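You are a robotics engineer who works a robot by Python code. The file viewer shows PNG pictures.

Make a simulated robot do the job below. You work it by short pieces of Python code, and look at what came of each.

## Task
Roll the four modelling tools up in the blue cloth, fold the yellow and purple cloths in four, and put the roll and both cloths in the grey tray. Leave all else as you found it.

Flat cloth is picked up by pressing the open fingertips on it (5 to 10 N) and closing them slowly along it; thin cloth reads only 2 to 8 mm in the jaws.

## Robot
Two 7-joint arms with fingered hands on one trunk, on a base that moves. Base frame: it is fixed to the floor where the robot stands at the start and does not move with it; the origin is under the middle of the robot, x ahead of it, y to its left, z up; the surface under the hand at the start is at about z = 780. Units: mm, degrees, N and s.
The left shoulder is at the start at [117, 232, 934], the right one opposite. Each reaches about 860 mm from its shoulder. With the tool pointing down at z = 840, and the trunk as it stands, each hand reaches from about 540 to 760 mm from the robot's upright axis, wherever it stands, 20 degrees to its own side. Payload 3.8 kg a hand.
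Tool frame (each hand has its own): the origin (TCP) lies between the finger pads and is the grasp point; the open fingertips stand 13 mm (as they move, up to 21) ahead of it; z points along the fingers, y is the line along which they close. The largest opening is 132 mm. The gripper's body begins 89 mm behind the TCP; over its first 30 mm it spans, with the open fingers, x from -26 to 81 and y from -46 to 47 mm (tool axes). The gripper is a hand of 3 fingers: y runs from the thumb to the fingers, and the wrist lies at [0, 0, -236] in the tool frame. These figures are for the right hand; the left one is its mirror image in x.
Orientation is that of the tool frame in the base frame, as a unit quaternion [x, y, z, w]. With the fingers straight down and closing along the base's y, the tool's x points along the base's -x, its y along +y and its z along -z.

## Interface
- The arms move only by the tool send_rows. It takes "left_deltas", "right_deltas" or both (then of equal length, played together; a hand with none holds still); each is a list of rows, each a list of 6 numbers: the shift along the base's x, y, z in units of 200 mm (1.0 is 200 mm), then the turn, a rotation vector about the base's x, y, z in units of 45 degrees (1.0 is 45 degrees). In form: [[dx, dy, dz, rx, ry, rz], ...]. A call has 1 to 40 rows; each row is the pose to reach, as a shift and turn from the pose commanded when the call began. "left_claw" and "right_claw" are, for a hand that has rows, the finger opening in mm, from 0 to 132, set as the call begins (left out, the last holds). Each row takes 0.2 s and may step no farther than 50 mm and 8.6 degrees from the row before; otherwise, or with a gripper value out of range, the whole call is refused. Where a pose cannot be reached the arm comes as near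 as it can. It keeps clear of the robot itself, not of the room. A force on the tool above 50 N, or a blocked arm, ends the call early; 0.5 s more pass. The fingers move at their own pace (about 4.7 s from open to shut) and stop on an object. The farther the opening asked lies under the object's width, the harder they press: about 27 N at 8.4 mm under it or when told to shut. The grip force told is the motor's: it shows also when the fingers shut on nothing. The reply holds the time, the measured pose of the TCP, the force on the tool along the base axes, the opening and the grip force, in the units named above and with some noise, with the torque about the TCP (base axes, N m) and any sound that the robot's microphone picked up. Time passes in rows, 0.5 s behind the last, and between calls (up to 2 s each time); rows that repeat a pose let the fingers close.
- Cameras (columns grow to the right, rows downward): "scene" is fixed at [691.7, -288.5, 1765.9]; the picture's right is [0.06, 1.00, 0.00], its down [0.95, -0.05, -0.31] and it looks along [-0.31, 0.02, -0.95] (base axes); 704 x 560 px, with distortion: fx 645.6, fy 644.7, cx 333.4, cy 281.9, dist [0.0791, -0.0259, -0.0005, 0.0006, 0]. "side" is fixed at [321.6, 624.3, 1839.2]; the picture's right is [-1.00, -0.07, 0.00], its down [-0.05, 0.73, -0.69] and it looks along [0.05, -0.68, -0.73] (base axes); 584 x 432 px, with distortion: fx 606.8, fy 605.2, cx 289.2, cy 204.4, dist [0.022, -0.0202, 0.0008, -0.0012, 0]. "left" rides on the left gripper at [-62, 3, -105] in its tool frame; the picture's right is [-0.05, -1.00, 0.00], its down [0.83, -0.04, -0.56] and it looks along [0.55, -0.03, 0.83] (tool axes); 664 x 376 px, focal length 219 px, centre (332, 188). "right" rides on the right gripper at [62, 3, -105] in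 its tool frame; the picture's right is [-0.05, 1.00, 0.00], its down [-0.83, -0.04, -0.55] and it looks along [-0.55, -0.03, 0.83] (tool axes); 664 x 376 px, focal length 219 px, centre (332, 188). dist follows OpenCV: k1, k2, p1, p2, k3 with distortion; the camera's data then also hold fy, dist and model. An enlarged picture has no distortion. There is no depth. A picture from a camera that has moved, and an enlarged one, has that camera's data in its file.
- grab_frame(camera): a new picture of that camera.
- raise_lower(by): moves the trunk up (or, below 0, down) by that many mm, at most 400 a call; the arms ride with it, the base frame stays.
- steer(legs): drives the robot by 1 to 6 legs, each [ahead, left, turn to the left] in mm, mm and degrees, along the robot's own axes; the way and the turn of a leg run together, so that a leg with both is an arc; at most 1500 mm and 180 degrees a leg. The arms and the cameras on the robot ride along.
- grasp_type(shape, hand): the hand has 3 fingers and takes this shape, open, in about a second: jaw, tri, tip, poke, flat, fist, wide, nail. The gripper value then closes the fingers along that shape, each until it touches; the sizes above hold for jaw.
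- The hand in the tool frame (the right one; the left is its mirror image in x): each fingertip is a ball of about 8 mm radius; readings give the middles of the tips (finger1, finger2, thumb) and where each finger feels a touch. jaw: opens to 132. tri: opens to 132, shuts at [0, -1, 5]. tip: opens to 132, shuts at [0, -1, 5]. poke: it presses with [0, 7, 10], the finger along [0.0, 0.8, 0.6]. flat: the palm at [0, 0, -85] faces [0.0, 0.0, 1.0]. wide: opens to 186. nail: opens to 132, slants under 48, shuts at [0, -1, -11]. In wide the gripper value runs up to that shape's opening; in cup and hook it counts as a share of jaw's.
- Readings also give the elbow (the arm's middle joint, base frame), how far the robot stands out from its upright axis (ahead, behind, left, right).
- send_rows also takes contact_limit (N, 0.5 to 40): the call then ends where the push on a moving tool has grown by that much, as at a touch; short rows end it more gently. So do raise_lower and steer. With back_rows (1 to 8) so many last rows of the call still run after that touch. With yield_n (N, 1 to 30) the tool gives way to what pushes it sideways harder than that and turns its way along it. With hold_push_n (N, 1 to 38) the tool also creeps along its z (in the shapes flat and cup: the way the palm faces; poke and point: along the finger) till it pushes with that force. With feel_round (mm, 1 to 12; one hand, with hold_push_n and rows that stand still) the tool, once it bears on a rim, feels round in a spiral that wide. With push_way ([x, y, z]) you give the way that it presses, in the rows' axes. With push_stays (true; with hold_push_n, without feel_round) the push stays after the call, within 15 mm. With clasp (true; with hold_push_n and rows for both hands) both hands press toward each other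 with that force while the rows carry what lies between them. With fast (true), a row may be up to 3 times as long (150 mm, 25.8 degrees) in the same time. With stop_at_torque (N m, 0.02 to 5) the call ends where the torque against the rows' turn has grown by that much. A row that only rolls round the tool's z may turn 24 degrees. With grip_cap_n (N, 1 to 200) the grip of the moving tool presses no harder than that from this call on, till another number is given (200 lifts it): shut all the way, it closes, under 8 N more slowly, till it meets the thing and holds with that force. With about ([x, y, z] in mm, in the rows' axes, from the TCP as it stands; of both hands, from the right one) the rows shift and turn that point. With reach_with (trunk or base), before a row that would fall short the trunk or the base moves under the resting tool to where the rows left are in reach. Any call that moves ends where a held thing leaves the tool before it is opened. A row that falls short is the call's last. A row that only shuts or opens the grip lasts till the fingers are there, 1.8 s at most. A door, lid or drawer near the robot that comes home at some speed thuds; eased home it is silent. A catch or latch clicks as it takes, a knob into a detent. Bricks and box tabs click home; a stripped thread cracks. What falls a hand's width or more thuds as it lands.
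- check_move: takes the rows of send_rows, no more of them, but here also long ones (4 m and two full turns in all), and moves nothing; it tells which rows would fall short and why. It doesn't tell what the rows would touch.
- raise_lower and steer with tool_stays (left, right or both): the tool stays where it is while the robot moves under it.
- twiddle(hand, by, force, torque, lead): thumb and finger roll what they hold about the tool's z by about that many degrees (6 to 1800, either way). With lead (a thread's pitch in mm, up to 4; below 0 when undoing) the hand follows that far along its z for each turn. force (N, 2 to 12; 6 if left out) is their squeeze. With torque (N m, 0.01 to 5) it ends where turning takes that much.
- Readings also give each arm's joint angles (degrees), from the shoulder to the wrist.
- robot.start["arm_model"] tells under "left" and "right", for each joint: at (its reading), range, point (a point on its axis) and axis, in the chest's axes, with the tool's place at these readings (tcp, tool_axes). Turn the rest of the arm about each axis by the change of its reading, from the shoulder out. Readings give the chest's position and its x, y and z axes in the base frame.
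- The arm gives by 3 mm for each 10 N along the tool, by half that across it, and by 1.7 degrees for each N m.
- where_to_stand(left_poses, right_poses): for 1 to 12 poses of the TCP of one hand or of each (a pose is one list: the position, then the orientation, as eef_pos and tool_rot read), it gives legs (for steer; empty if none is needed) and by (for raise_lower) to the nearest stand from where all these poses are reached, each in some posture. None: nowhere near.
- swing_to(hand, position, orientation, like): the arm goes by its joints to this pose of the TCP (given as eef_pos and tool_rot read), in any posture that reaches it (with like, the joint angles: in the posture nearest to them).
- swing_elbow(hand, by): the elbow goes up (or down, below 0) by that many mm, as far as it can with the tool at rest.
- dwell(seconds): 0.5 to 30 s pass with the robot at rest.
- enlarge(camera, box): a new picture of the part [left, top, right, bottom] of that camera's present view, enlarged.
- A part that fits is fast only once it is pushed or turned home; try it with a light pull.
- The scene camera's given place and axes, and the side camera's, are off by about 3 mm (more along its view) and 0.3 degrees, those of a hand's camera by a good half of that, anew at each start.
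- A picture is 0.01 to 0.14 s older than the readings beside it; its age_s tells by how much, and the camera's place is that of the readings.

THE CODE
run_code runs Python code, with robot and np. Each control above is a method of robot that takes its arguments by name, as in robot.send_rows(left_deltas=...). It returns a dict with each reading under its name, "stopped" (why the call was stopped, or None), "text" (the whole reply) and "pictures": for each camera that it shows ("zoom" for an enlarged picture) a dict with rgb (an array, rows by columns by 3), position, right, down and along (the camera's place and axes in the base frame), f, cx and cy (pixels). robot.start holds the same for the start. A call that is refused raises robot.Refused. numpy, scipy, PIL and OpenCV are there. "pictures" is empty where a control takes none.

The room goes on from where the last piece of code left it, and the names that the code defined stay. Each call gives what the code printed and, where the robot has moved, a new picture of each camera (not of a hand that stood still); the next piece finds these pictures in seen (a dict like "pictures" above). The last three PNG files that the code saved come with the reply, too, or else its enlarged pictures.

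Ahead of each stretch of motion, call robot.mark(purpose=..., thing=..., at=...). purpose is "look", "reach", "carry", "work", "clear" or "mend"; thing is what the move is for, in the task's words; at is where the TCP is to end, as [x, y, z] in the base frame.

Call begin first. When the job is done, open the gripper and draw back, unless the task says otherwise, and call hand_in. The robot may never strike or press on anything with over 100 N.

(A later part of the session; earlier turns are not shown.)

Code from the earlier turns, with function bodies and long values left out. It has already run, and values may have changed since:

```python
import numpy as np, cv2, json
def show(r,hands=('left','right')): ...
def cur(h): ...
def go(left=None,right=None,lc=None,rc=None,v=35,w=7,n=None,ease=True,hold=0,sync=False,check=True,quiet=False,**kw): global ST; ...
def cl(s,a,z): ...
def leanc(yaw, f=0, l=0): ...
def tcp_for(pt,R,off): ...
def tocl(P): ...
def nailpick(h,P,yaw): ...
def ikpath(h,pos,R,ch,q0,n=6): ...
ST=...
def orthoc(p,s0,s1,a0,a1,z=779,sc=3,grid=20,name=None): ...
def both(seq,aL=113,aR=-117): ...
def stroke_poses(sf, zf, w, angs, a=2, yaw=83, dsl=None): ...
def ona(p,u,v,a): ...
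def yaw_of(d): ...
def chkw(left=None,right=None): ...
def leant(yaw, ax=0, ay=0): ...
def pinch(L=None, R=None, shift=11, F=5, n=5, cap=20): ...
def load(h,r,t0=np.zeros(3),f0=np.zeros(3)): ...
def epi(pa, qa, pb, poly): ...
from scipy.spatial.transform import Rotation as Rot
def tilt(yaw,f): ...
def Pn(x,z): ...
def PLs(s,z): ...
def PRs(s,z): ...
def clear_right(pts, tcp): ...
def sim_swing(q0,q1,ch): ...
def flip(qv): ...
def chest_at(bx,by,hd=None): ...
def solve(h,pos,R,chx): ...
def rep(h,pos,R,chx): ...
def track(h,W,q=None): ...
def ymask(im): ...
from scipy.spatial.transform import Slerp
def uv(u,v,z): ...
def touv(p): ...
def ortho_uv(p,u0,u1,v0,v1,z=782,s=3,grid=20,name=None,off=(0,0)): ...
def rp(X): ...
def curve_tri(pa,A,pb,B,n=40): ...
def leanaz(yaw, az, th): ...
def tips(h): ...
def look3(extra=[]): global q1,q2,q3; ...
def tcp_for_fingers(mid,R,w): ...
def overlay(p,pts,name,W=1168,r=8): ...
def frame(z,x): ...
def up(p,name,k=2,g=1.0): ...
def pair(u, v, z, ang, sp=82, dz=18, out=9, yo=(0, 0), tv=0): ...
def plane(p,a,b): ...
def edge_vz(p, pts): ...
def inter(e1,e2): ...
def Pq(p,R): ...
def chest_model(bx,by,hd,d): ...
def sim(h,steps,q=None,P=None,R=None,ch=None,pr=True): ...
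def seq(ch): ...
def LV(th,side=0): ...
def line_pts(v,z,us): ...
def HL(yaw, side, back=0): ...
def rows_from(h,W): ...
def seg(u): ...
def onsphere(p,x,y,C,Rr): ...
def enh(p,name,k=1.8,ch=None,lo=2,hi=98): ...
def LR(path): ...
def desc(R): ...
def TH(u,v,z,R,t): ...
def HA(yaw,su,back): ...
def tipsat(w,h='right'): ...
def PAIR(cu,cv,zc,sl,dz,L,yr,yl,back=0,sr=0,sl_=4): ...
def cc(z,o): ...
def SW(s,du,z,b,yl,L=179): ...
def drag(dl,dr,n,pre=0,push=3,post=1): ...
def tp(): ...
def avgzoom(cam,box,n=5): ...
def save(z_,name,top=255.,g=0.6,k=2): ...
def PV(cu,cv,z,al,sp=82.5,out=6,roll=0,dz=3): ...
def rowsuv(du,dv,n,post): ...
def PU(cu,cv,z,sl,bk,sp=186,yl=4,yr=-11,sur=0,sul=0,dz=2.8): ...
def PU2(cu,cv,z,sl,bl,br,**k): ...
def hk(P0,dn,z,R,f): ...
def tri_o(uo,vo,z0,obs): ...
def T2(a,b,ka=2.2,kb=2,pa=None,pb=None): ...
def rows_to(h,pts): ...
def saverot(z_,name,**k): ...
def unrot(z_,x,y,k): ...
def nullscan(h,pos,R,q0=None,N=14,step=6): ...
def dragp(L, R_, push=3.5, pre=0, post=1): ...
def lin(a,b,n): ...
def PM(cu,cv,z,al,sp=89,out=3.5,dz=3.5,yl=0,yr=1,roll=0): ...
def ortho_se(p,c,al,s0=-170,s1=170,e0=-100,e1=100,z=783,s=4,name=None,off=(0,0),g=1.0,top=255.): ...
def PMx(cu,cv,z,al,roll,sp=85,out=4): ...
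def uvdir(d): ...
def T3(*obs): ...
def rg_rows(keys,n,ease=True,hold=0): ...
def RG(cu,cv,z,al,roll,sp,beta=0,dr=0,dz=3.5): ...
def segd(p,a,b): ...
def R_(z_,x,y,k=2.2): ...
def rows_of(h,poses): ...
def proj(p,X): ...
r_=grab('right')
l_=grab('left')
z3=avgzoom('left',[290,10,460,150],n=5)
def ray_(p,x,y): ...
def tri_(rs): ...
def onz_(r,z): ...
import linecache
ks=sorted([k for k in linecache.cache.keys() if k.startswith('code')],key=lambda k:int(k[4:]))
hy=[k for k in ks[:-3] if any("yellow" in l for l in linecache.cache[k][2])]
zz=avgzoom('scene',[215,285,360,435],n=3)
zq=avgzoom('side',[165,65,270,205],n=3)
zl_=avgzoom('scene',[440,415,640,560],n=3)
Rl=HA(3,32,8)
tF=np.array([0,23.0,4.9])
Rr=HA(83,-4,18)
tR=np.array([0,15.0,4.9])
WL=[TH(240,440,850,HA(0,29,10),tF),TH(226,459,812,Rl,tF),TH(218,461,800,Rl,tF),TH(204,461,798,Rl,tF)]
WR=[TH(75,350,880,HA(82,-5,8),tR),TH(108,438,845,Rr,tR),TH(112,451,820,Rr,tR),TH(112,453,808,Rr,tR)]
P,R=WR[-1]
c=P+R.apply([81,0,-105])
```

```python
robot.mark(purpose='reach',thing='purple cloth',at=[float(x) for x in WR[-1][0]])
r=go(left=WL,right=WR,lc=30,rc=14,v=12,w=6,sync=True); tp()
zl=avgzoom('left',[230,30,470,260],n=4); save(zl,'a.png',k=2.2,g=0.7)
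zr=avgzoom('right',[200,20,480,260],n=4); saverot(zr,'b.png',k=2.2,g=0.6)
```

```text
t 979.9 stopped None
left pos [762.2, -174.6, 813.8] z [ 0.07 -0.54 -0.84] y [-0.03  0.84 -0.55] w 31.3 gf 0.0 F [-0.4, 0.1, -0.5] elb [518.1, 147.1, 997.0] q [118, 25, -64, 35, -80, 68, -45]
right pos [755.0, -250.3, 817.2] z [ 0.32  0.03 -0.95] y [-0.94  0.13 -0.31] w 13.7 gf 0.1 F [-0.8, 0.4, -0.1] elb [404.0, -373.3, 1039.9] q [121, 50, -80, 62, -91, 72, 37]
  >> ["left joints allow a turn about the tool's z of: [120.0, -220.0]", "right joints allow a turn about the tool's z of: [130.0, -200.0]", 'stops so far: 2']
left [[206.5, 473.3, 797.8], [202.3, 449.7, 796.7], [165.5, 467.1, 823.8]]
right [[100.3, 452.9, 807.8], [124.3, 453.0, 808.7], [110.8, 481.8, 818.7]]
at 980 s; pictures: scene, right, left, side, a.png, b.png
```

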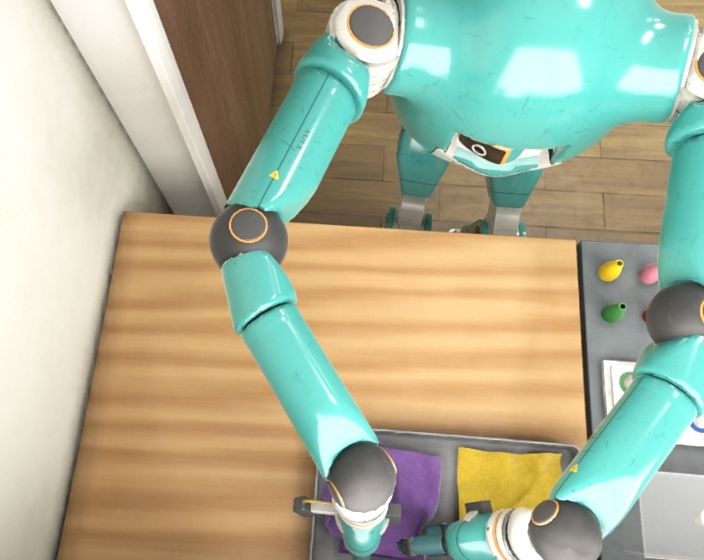

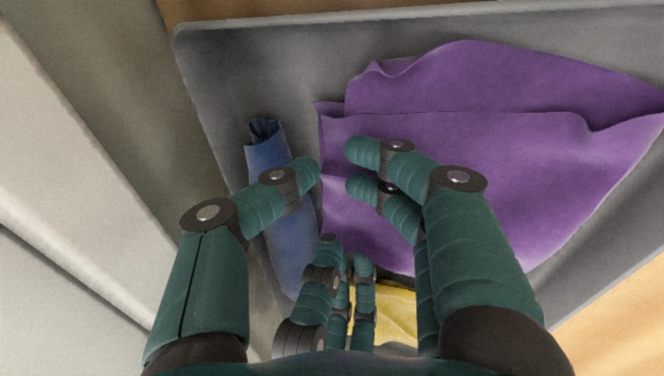

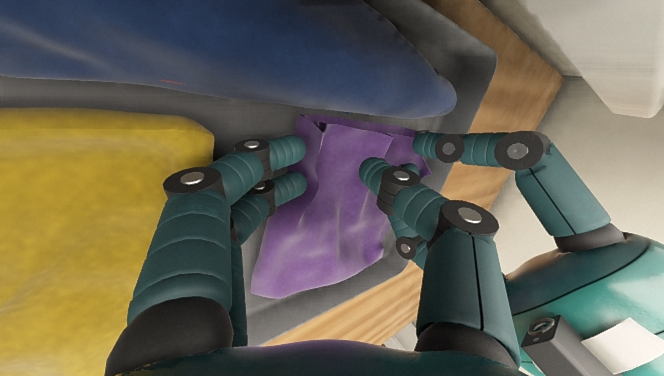

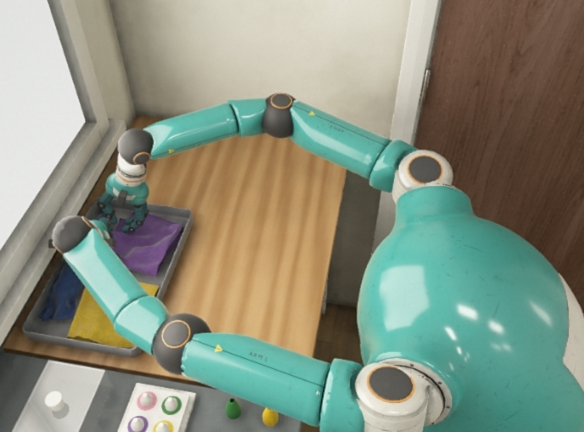

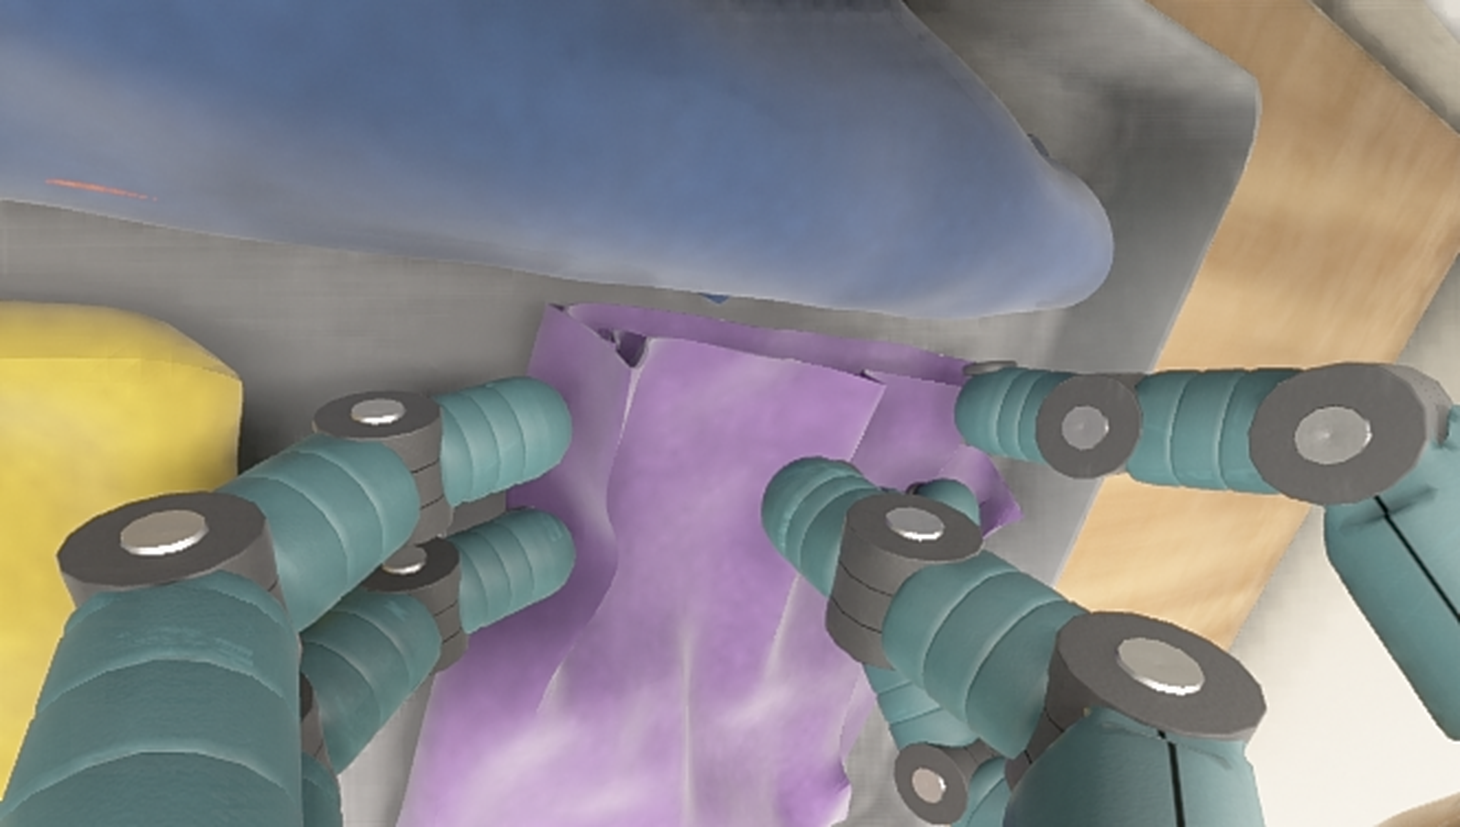

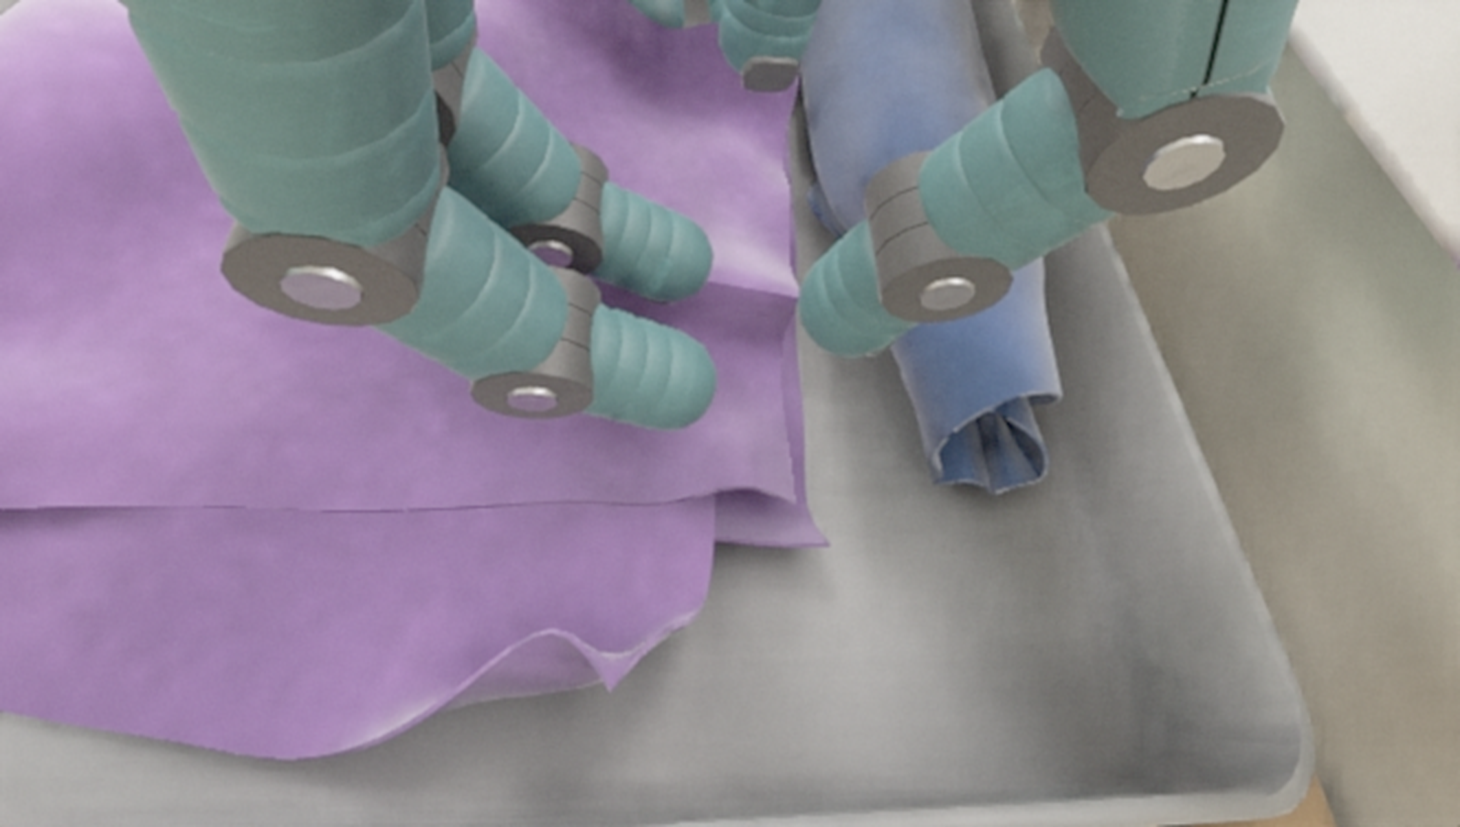

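```python
zl2=avgzoom('left',[285,100,365,165],n=8); save(zl2,'a.png',k=2.0,g=0.6)
zr2=avgzoom('right',[295,200,425,300],n=8); saverot(zr2,'b.png',k=2.0,g=0.5)
for n,(x,y) in dict(base=(552,305),pk=(633,367),pk2=(648,338),mid=(610,333)).items():
    print(n,[onz_(ray_(zl,x/2.2,y/2.2),z).tolist() for z in (784,795,805)])
```

```text
base [[194.6, 488.4], [200.3, 490.3], [205.5, 492.0]]
pk [[177.1, 479.0], [184.4, 481.7], [191.1, 484.2]]
pk2 [[175.0, 484.2], [182.5, 486.5], [189.3, 488.6]]
mid [[183.0, 484.6], [189.7, 486.9], [195.9, 488.9]]
at 980 s; pictures: a.png, b.png
```

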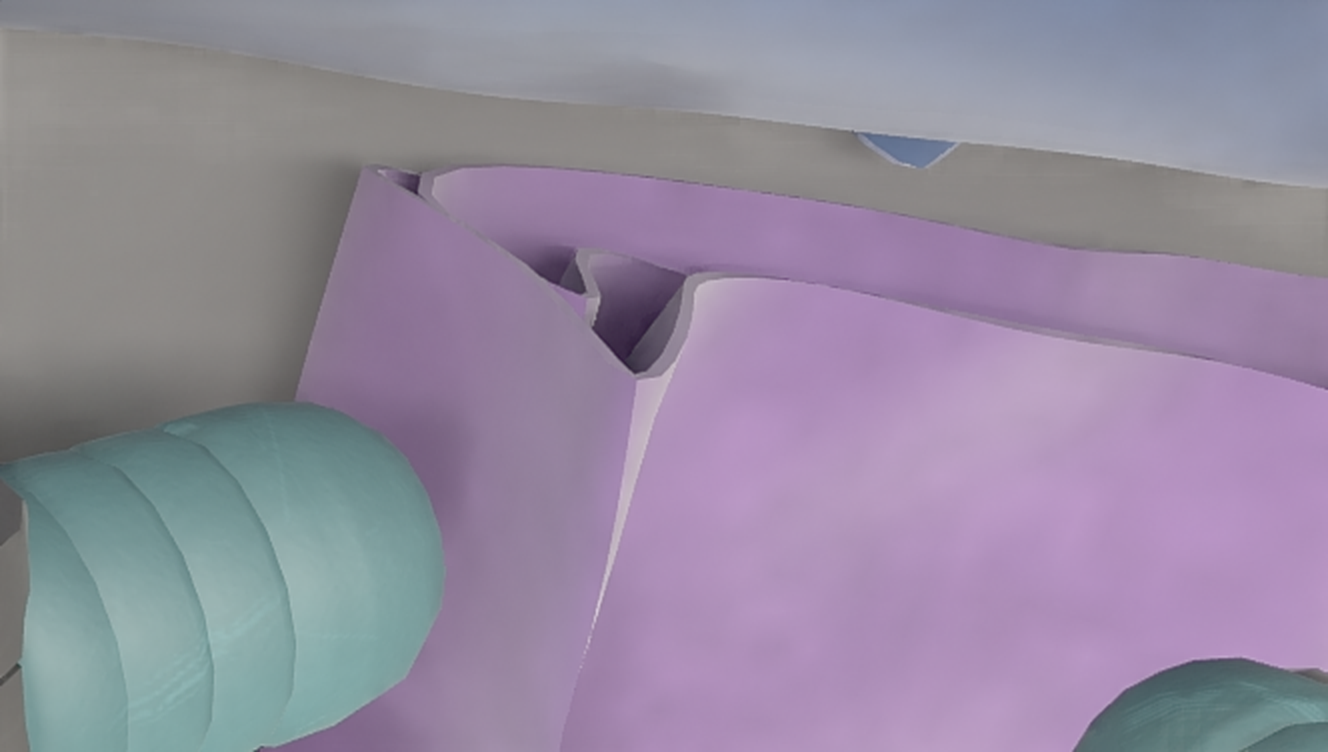

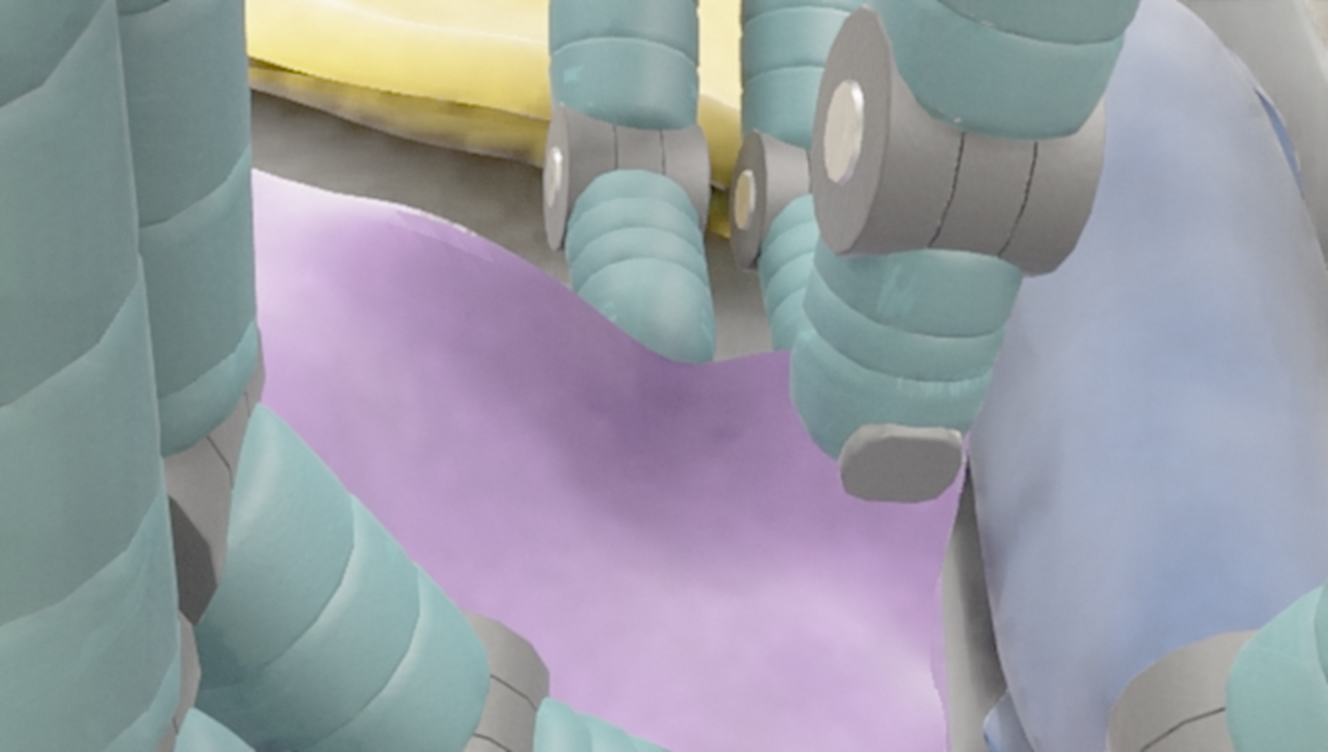

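```python
zr3=avgzoom('right',[200,20,520,260],n=5)
im=ortho_uv(dict(zr3,rgb=(np.clip(zr3['rgb']/255,0,1)**0.6*255).astype(np.uint8)),30,170,400,540,z=788,s=7,grid=10,name='a.png')
H_,W_=zr['rgb'].shape[:2]
def rr_(x,y): return ray_(zr,W_-1-x/2.2,H_-1-y/2.2)
print('cam',touv(np.array(zr['position'])),zr['position'])
for n,(x,y) in dict(B_R=(795,500),T_L=(829,546),Them=(715,495),Them2=(705,600),TR=(610,690),wave=(550,630),bulge=(310,760),ridge=(797,297),roll1=(935,480),roll2=(893,350),roll3=(815,165),rollfar=(1058,395)).items():
    print(n,[onz_(rr_(x,y),z).tolist() for z in (784,790,797,805)])
```

```text
cam [ 42.2609 430.1946] [ 711.3 -315.   911.5]
B_R [[89.4, 482.0], [87.2, 479.6], [84.6, 476.7], [81.6, 473.5]]
T_L [[81.4, 487.6], [79.6, 484.9], [77.4, 481.8], [75.0, 478.2]]
Them [[89.6, 466.9], [87.4, 465.1], [84.8, 463.1], [81.8, 460.8]]
Them2 [[72.3, 464.6], [70.9, 463.0], [69.2, 461.1], [67.4, 458.9]]
TR [[59.9, 449.9], [59.1, 449.0], [58.1, 447.9], [57.0, 446.6]]
wave [[68.0, 440.5], [66.8, 440.0], [65.4, 439.5], [63.7, 438.8]]
bulge [[53.1, 412.2], [52.6, 413.1], [52.0, 414.1], [51.3, 415.2]]
ridge [[134.8, 487.2], [130.5, 484.5], [125.4, 481.4], [119.6, 477.8]]
roll1 [[94.7, 512.2], [92.3, 508.4], [89.4, 503.9], [86.1, 498.7]]
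roll2 [[123.8, 508.7], [120.0, 505.0], [115.5, 500.7], [110.4, 495.8]]
roll3 [[177.5, 496.7], [171.1, 493.6], [163.7, 489.9], [155.2, 485.8]]
rollfar [[116.6, 549.5], [113.1, 543.9], [109.1, 537.3], [104.4, 529.8]]
at 980 s; pictures: a.png
```

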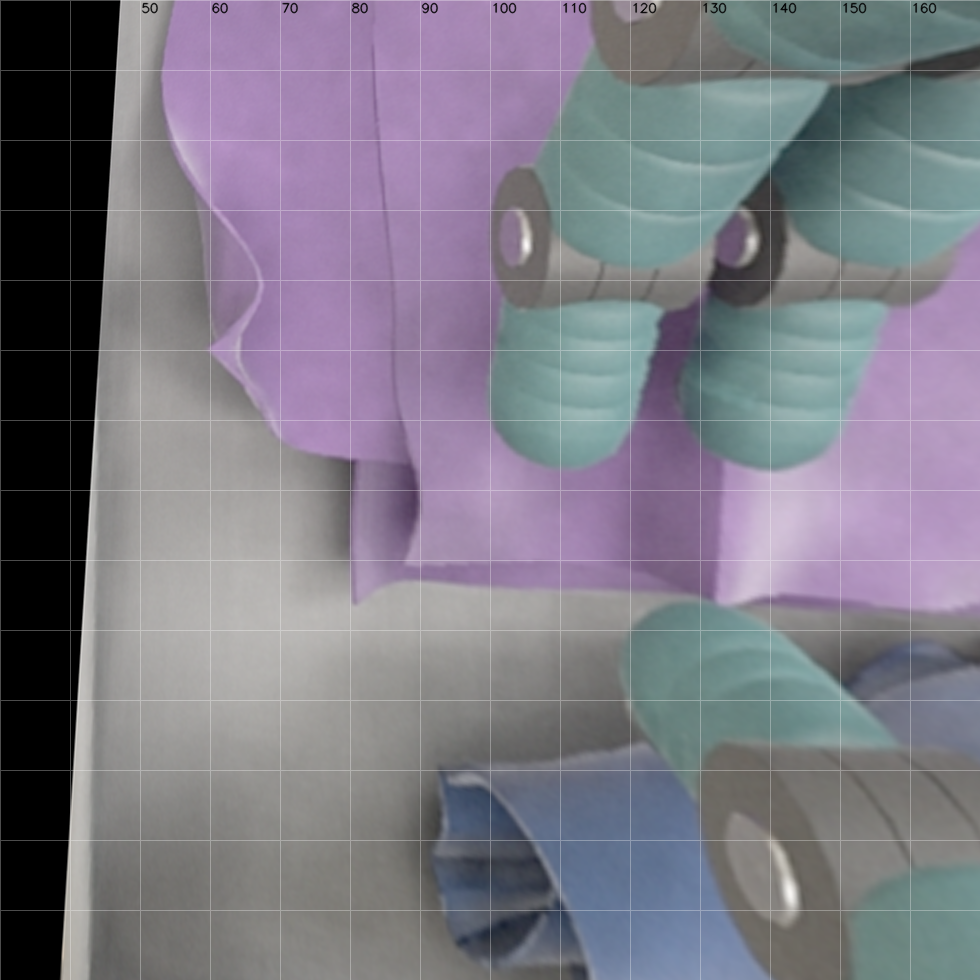

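```python
def tool_pt(ray,P,R,x):
    o,d=ray; o=R.inv().apply(o-P); d=R.inv().apply(d); return (o+d*(x-o[0])/d[0]).round(1)
P,R=cur('right')
for n,(x,y),xx in (('th j',(947,293),10),('th k',(1183,163),11),('f j',(532,398),22),('f k',(321,286),23)):
    print('14',n,tool_pt(rr_(x,y),P,R,xx))
P0,R0=uv(29.75,254.57,890),HA(80,-6,-4)
for n,(x,y),xx in (('th j',(441,357),10),('th k',(311,457),11),('f j',(924,291),22),('f k',(1041,371),23)):
    print('80',n,tool_pt(ray_(r_,x/2,y/2),P0,R0,xx))
```

```text
14 th j [ 10.  -26.4 -12.7]
14 th k [ 11.  -46.4 -41.2]
14 f j [ 22.   31.2 -10.6]
14 f k [ 23.   43.5 -42.5]
80 th j [ 10.  -53.5 -14.2]
80 th k [ 11.  -61.5 -48.9]
80 f j [ 22.   57.9 -15.8]
80 f k [ 23.   58.9 -49.2]
at 980 s; pictures: none, as the robot has not moved
```

```python
def hand_sph(h,P,R,w):
    s=(w-14)/66.; L=lambda a,b:np.array(a)+(np.array(b)-np.array(a))*s
    th=[L((-16,4.4),(-49,4.6)),L((-26.4,-12.7),(-53.5,-14.2)),L((-46.4,-41.2),(-61.5,-48.9)),np.array((-33,-88.))]
    fi=[L((15,5),(47,5)),L((31,-10.6),(58,-16)),L((43.5,-42.5),(59,-49)),np.array((33,-88.))]
    out={}
    for nm,ch,x in(('th',th,0),('f1',fi,12),('f2',fi,-12)):
        pts=[]
        for i in range(3):
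            for t in np.linspace(0,1,5)[:-1]:
                q=ch[i]+(ch[i+1]-ch[i])*t; pts.append([x,q[0],q[1],[8.5,10.5,12][i]])
        out[nm]=np.array(pts)
    sg=1 if h=='right' else -1
    out['body']=np.array([[0,-22,-110,27],[0,22,-110,27],[0,0,-150,38],[0,0,-190,36],[0,0,-236,48],[sg*66,-10,-112,17],[sg*66,14,-112,17],[-sg*40,0,-130,14],[-sg*40,0,-150,14]],float)
    res={}
    for k,a in out.items():
        X=P+R.apply(a[:,:3]); res[k]=np.c_[np.array([touv(x) for x in X]),X[:,2],a[:,3]]
    return res
def segd(X,a,b):
    a=np.array(a,float);b=np.array(b,float);t=np.clip((X-a)@(b-a)/((b-a)@(b-a)),0,1);return np.linalg.norm(X-(a+t[:,None]*(b-a)),axis=1)
def hmap(X):
    h=np.full(len(X),791.)
    for a,b,z,wd in(((75,343),(110,358),805,14),((110,358),(152,385),800,14),((152,385),(160,420),799,14),((160,420),(188,480),801,14),((127,420),(128,482),795,10),((58,451),(64,438),805,10)):
        d=segd(X[:,:2],a,b); h=np.maximum(h,791+(z-791)*np.clip(1.5-d/wd,0,1))
    return h
Pl,Rl_=TH(195,461,793,Rl,tF); LS=np.vstack(list(hand_sph('left',Pl,Rl_,31).values()))
def evalp(yaw,su,back,w,pts=((101,476),(90,475.5),(79,475))):
    R=HA(yaw,su,back); tt_=np.array([0,-16-(w-14)/2,4.5]); m=dict(cloth=99,roll=99,rim=99,left=99,sill=99); reach=0
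    for u,v in pts:
        P,_=TH(u,v,793,R,tt_); S=hand_sph('right',P,R,w); A=np.vstack(list(S.values())); F=np.vstack([S['f1'],S['f2']])
        m['cloth']=min(m['cloth'],(F[:,2]-F[:,3]-hmap(F)).min())
        m['roll']=min(m['roll'],(segd(A[:,:3],(104,519,796),(200,511,799))-17-A[:,3]).min())
        m['rim']=min(m['rim'],(np.minimum(segd(A[:,:3],(42,318,809),(42,554,809)),segd(A[:,:3],(42,320,809),(400,320,809)))-2-A[:,3]).min())
        m['sill']=min(m['sill'],(549-A[:,1]-A[:,3]).min())
        m['left']=min(m['left'],(np.linalg.norm(A[:,None,:3]-LS[None,:,:3],axis=2)-A[:,None,3]-LS[None,:,3]).min())
        wr=S['body'][4,:3]; reach=max(reach,np.linalg.norm(wr-[70,-165,1016]))
    return m,reach
res=[]
for yaw in range(10,91,10):
  for su in (-25,-20,-15,-10,-5):
    for back in (-9,-6,-3,0,3,6,10,15):
      for w in (14,30,50,70,90):
        m,re=evalp(yaw,su,back,w)
        if re<614: res.append((min(m['cloth']+2,m['roll'],m['rim'],m['left']-4),yaw,su,back,w,{k:round(x) for k,x in m.items()},round(re)))
res.sort(key=lambda x:-x[0])
for x in res[:14]: print(round(x[0],1),x[1:])
```

```text
12.6 (30, -20, 0, 90, {'cloth': 11, 'roll': 18, 'rim': 13, 'left': 17, 'sill': 55}, 608)
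10.9 (50, -25, -3, 90, {'cloth': 9, 'roll': 16, 'rim': 11, 'left': 44, 'sill': 50}, 611)
10.6 (40, -25, 0, 90, {'cloth': 11, 'roll': 17, 'rim': 11, 'left': 37, 'sill': 54}, 603)
10.0 (30, -25, 6, 90, {'cloth': 10, 'roll': 18, 'rim': 10, 'left': 27, 'sill': 61}, 584)
10.0 (30, -25, 3, 90, {'cloth': 14, 'roll': 18, 'rim': 10, 'left': 24, 'sill': 58}, 597)
9.9 (30, -25, 0, 90, {'cloth': 18, 'roll': 18, 'rim': 10, 'left': 21, 'sill': 55}, 610)
9.7 (30, -20, 3, 90, {'cloth': 8, 'roll': 18, 'rim': 13, 'left': 21, 'sill': 58}, 596)
9.3 (50, -25, 0, 70, {'cloth': 8, 'roll': 16, 'rim': 9, 'left': 40, 'sill': 49}, 607)
9.3 (20, -25, 10, 90, {'cloth': 10, 'roll': 18, 'rim': 9, 'left': 15, 'sill': 64}, 575)
8.4 (40, -25, 3, 90, {'cloth': 6, 'roll': 18, 'rim': 11, 'left': 39, 'sill': 57}, 591)
7.9 (40, -25, 0, 70, {'cloth': 8, 'roll': 16, 'rim': 8, 'left': 30, 'sill': 50}, 611)
7.9 (20, -25, 15, 90, {'cloth': 6, 'roll': 18, 'rim': 9, 'left': 16, 'sill': 65}, 555)
7.7 (40, -20, 0, 90, {'cloth': 6, 'roll': 17, 'rim': 13, 'left': 33, 'sill': 54}, 602)
7.2 (30, -25, 10, 90, {'cloth': 5, 'roll': 18, 'rim': 10, 'left': 25, 'sill': 64}, 568)
at 980 s; pictures: none, as the robot has not moved
```

```python
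Rt=HA(48,-24,0); print(evalp(48,-24,0,70))
Pr,Rr0=cur('right'); sl=Slerp([0,1],Rot.concatenate([Rr0,Rt]))
N=14; WRr=[]; WLl=[]
th0=tips('right')[2]; u0,v0=touv(th0)
lf=np.mean(tips('left')[:2],0); lu,lv=touv(lf)
for k in range(1,N+1):
    s=min(1,k/10.); s=s*s*(3-2*s); w=min(70,14+5.6*k)
    z=th0[2]+3*np.sin(np.pi*min(1,k/8.)) if k<=8 else th0[2]+(799-th0[2])*(lambda x:x*x*(3-2*x))((k-8)/6.)
    WRr.append(TH(u0+(101-u0)*s,v0+(476-v0)*s,z,sl(s),np.array([0,-16-(w-14)/2,4.5])))
    e=np.clip((k-5)/8.,0,1)
    WLl.append(TH(lu+(194-lu)*e,lv,lf[2]+(792-lf[2])*e**1.3,Rl,np.array([0,23.6,4.9])))
    S=hand_sph('right',*WRr[-1],w); F=np.vstack([S['f1'],S['f2']]); A=np.vstack(list(S.values()))
    Ls=np.vstack(list(hand_sph('left',*WLl[-1],31).values()))
    print(k,round((F[:,2]-F[:,3]-hmap(F)).min(),1),round((np.linalg.norm(A[:,None,:3]-Ls[None,:,:3],axis=2)-A[:,None,3]-Ls[None,:,3]).min(),1),round((segd(A[:,:3],(104,519,796),(200,511,799))-17-A[:,3]).min(),1),end=' | ')
a=dict(left_deltas=rows_of('left',WLl),right_deltas=rows_of('right',WRr))
t=robot.check_move(**a)['text']; print(t[:300])
track('right',[WRr[5],WRr[-1]])
```

```text
({'cloth': np.float64(7.025176094017866), 'roll': np.float64(15.59632475315776), 'rim': np.float64(9.599485783997121), 'left': np.float64(38.19877545764298), 'sill': np.float64(48.9177571154313)}, np.float64(607.1745472369317))
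1 6.0 31.1 18.5 | 2 7.2 32.4 19.5 | 3 9.5 33.1 20.4 | 4 11.9 33.6 21.3 | 5 14.8 33.9 22.0 | 6 17.3 33.7 22.5 | 7 21.9 32.7 22.8 | 8 27.5 32.0 22.9 | 9 30.3 32.9 22.7 | 10 27.6 36.0 21.4 | 11 22.9 36.2 19.8 | 12 18.1 36.8 18.7 | 13 14.5 37.4 18.0 | 14 13.0 37.8 17.7 | every row is in reach
left fingertips at the last pose, as now bent (base frame): [[772.0, -168.0, 794.0], [748.0, -170.0, 793.0], [762.0, -208.0, 820.0]]
right fingertips at the last pose, as now bent (base frame): [[712.0, -234.0, 808.0], [727.0, -218.0, 816.0], [743.0, -246.0, 806.0]]
r [ 737. -244.  826.] err 0.0 [120, 46, -74, 45, -76, 83, 44] elb [ 414. -354. 1032.] clr 216
r [ 730. -237.  813.] err 0.1 [118, 43, -71, 35, -69, 86, 50] elb [ 420. -343. 1017.] clr 221
at 980 s; pictures: scene, side
```

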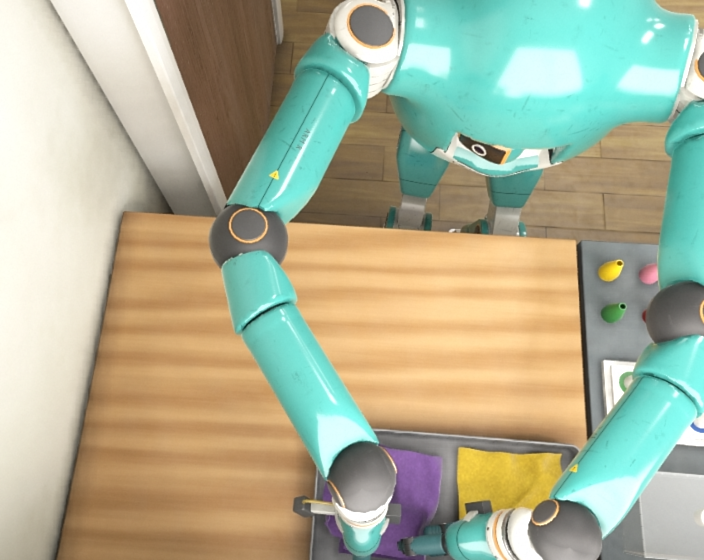

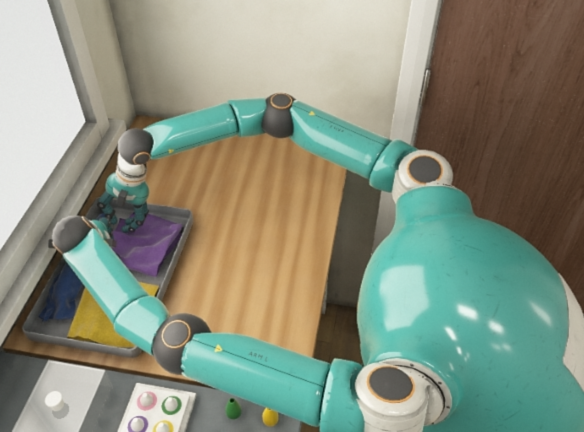

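```python
robot.mark(purpose='reach',thing='purple cloth',at=[float(x) for x in WRr[-1][0]])
r=robot.send_rows(**a,right_claw=70); ST.update(r); show(r); tp()
zl=avgzoom('left',[260,80,450,230],n=5); save(zl,'a.png',k=2.0,g=0.7)
zr=avgzoom('right',[100,20,420,260],n=5); saverot(zr,'b.png',k=2.0,g=0.6)
im=ortho_uv(dict(zr,rgb=(np.clip(zr['rgb']/255,0,1)**0.6*255).astype(np.uint8)),30,170,400,540,z=788,s=7,grid=10,name='c.png')
```

```text
t 983.0 stopped None
left pos [761.1, -186.2, 809.3] z [ 0.06 -0.54 -0.84] y [-0.04  0.84 -0.55] w 31.3 gf 0.1 F [-0.4, 0.2, -0.3] elb [511.9, 129.1, 998.0] q [119, 21, -64, 30, -80, 68, -46]
right pos [730.0, -237.1, 812.9] z [ 0.04  0.4  -0.91] y [-0.75  0.62  0.23] w 69.5 gf 0.0 F [-0.7, 0.0, -0.1] elb [421.0, -341.0, 1016.0] q [118, 42, -71, 34, -69, 87, 49]
left [[194.9, 473.4, 793.2], [190.5, 449.8, 792.3], [153.9, 467.7, 819.3]]
right [[137.0, 397.0, 814.9], [155.3, 410.6, 822.5], [100.4, 475.2, 799.7]]
at 983 s; pictures: scene, right, left, side, a.png, b.png, c.png
```

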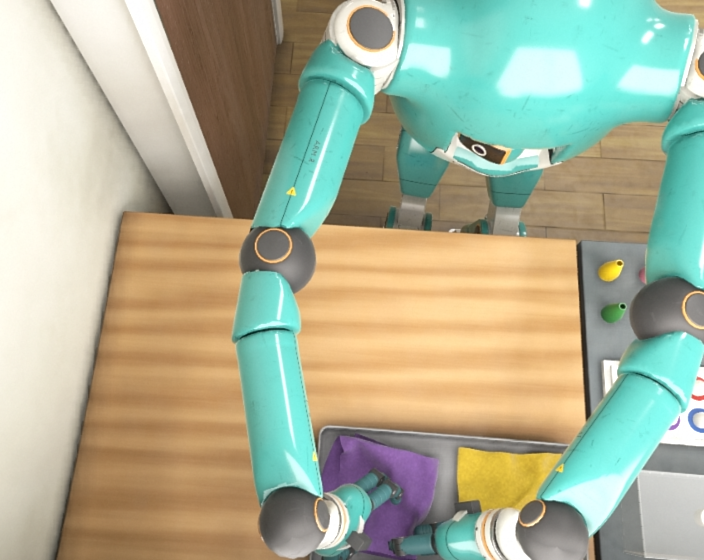

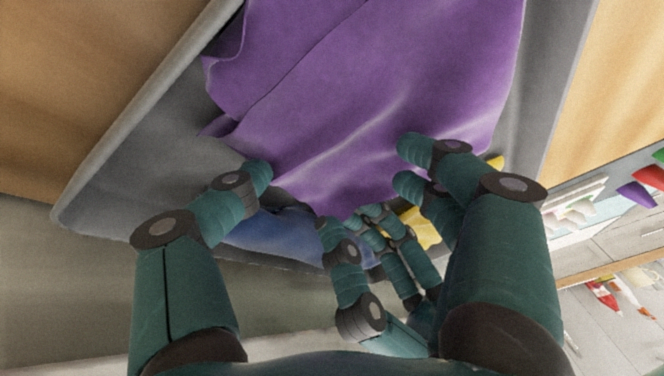

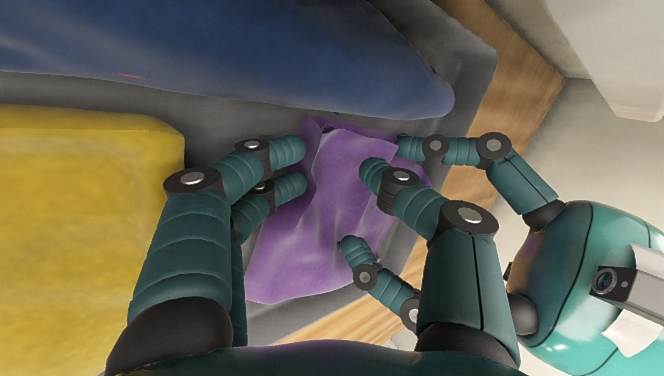

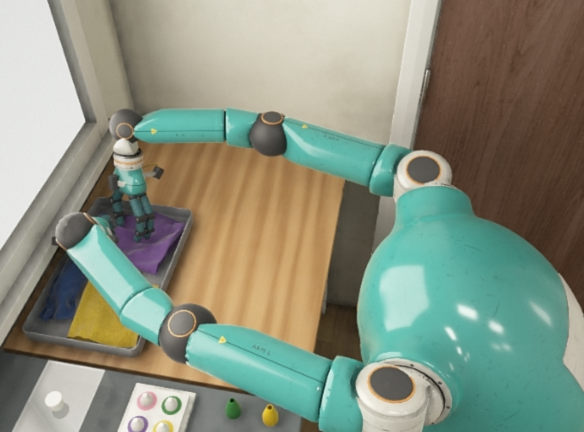

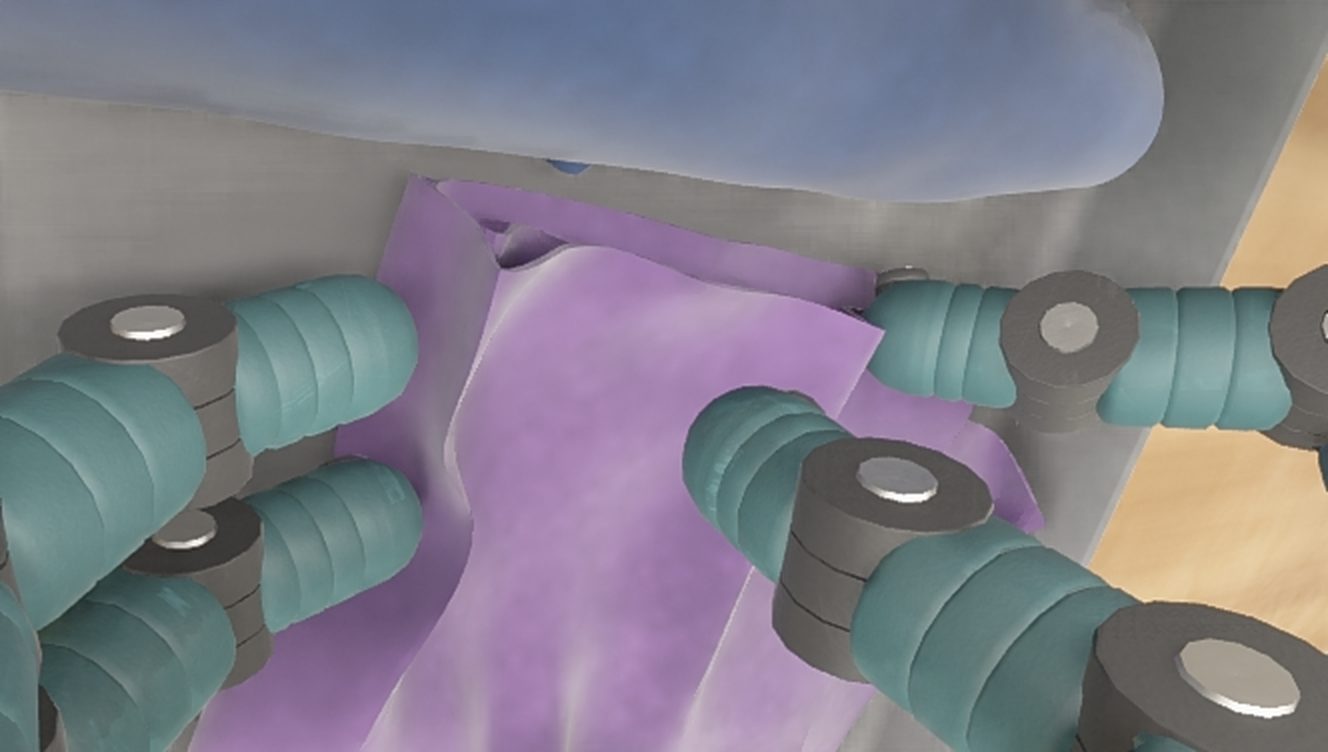

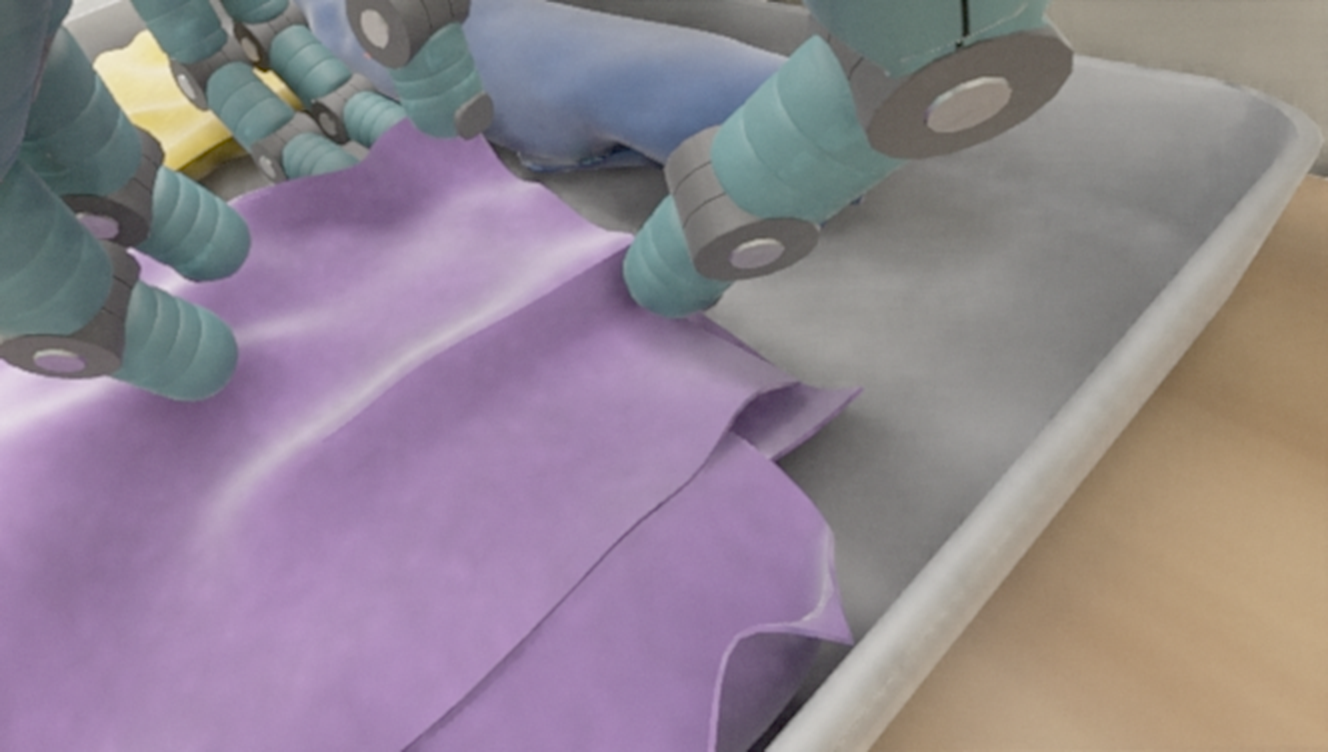

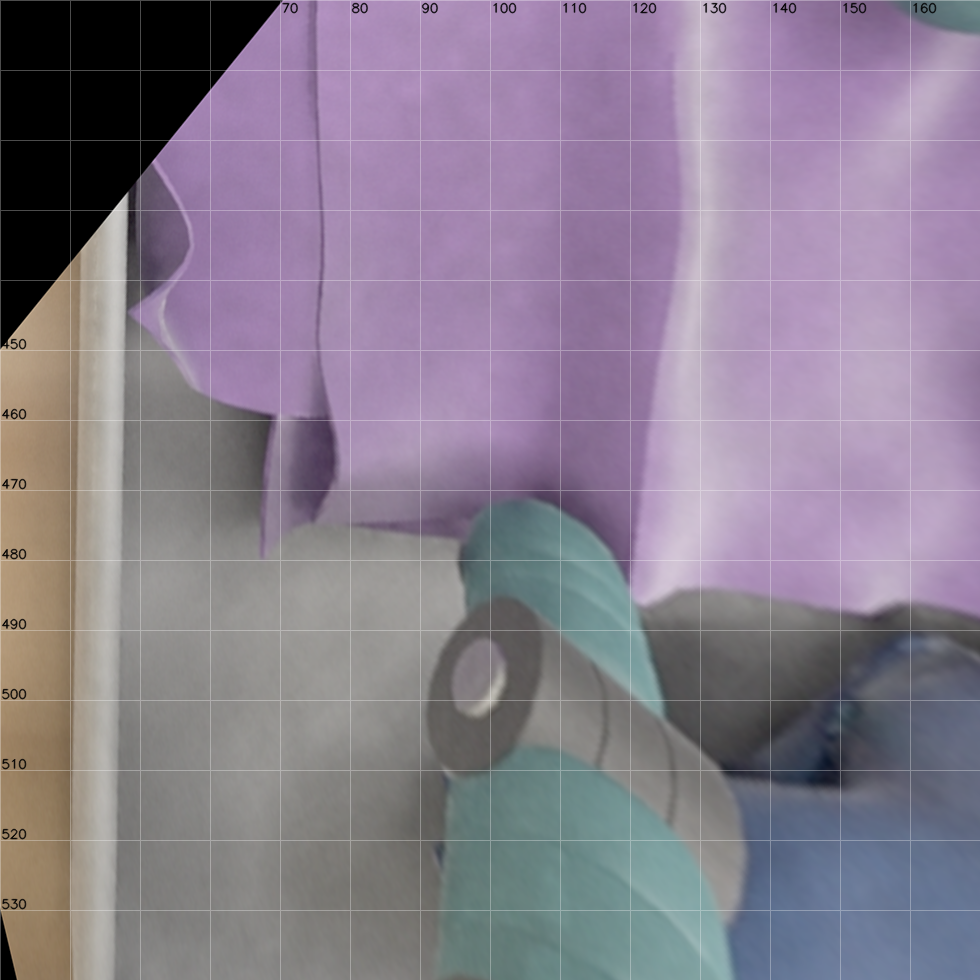

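```python
H_,W_=zr['rgb'].shape[:2]
def rr_(x,y,k=2.): return ray_(zr,W_-1-x/k,H_-1-y/k)
def ll_(x,y,k=2.): return ray_(zl,x/k,y/k)
print('ridge end',tri_([ll_(884,329),rr_(632,234)]))
print('T_R',tri_([ll_(1042,525),rr_(852,641)]))
for pt in ((410,120),(430,118),(450,120)): print('peak',pt,tri_([ll_(497,268),rr_(*pt)]))
print('flank foot',tri_([ll_(580,246),rr_(522,180)]))
for b in ((395,128),(370,152),(355,166),(300,178),(245,193)):
    print(b,[ (a_,)+tuple(map(lambda x:np.array(x).tolist(),tri_([ll_(*a_),rr_(*b)]))) for a_ in ((480,340),(450,440),(470,520),(440,620))])
print('base',[onz_(ll_(*p_),785).tolist() for p_ in((413,175),(380,272),(336,440),(200,720))])
zr4=avgzoom('right',[280,165,420,270],n=8); saverot(zr4,'b.png',k=2.0,g=0.5)
zs=avgzoom('scene',[305,420,475,560]); save(zs,'a.png',k=1.6,g=0.8)
zd=avgzoom('side',[90,195,200,290],n=6); save(zd,'c.png',k=2.0,g=0.6)
```

```text
ridge end (array([111.7, 477. , 799.2]), [0.3, 0.3])
T_R (array([ 46.4, 439.2, 800.7]), [0.2, 0.2])
peak (410, 120) (array([185. , 478.9, 803.9]), [6.0, 6.0])
peak (430, 118) (array([183.3, 481.1, 802.9]), [3.4, 3.4])
peak (450, 120) (array([180.9, 482.9, 801. ]), [0.9, 0.9])
flank foot (array([159.2, 484.5, 787.6]), [1.3, 1.3])
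(395, 128) [((480, 340), [184.8, 472.4, 804.0], [4.7, 4.7]), ((450, 440), [185.2, 466.7, 805.4], [0.7, 0.7]), ((470, 520), [181.9, 461.8, 808.7], [4.0, 4.0]), ((440, 620), [183.4, 456.7, 811.2], [9.5, 9.5])]
(370, 152) [((480, 340), [183.9, 467.3, 800.8], [8.8, 8.8]), ((450, 440), [184.3, 461.4, 801.9], [3.2, 3.2]), ((470, 520), [180.8, 456.4, 805.3], [0.4, 0.4]), ((440, 620), [182.4, 451.1, 807.6], [6.2, 6.2])]
(355, 166) [((480, 340), [183.2, 464.3, 799.0], [11.3, 11.3]), ((450, 440), [183.6, 458.2, 799.9], [5.5, 5.5]), ((470, 520), [180.1, 453.1, 803.3], [1.7, 1.7]), ((440, 620), [181.7, 447.7, 805.6], [4.3, 4.3])]
(300, 178) [((480, 340), [184.9, 457.2, 800.8], [18.6, 18.6]), ((450, 440), [185.3, 451.1, 801.0], [12.8, 12.8]), ((470, 520), [181.7, 446.1, 804.0], [8.8, 8.8]), ((440, 620), [183.3, 440.4, 805.7], [2.6, 2.6])]
(245, 193) [((480, 340), [185.0, 450.0, 802.4], [25.8, 25.8]), ((450, 440), [185.4, 443.7, 802.0], [19.9, 19.9]), ((470, 520), [181.8, 438.7, 804.5], [15.6, 15.6]), ((440, 620), [183.5, 432.7, 805.7], [9.3, 9.3])]
base [[183.1, 489.4], [185.6, 478.3], [188.6, 457.5], [202.9, 418.8]]
at 983 s; pictures: b.png, a.png, c.png
```

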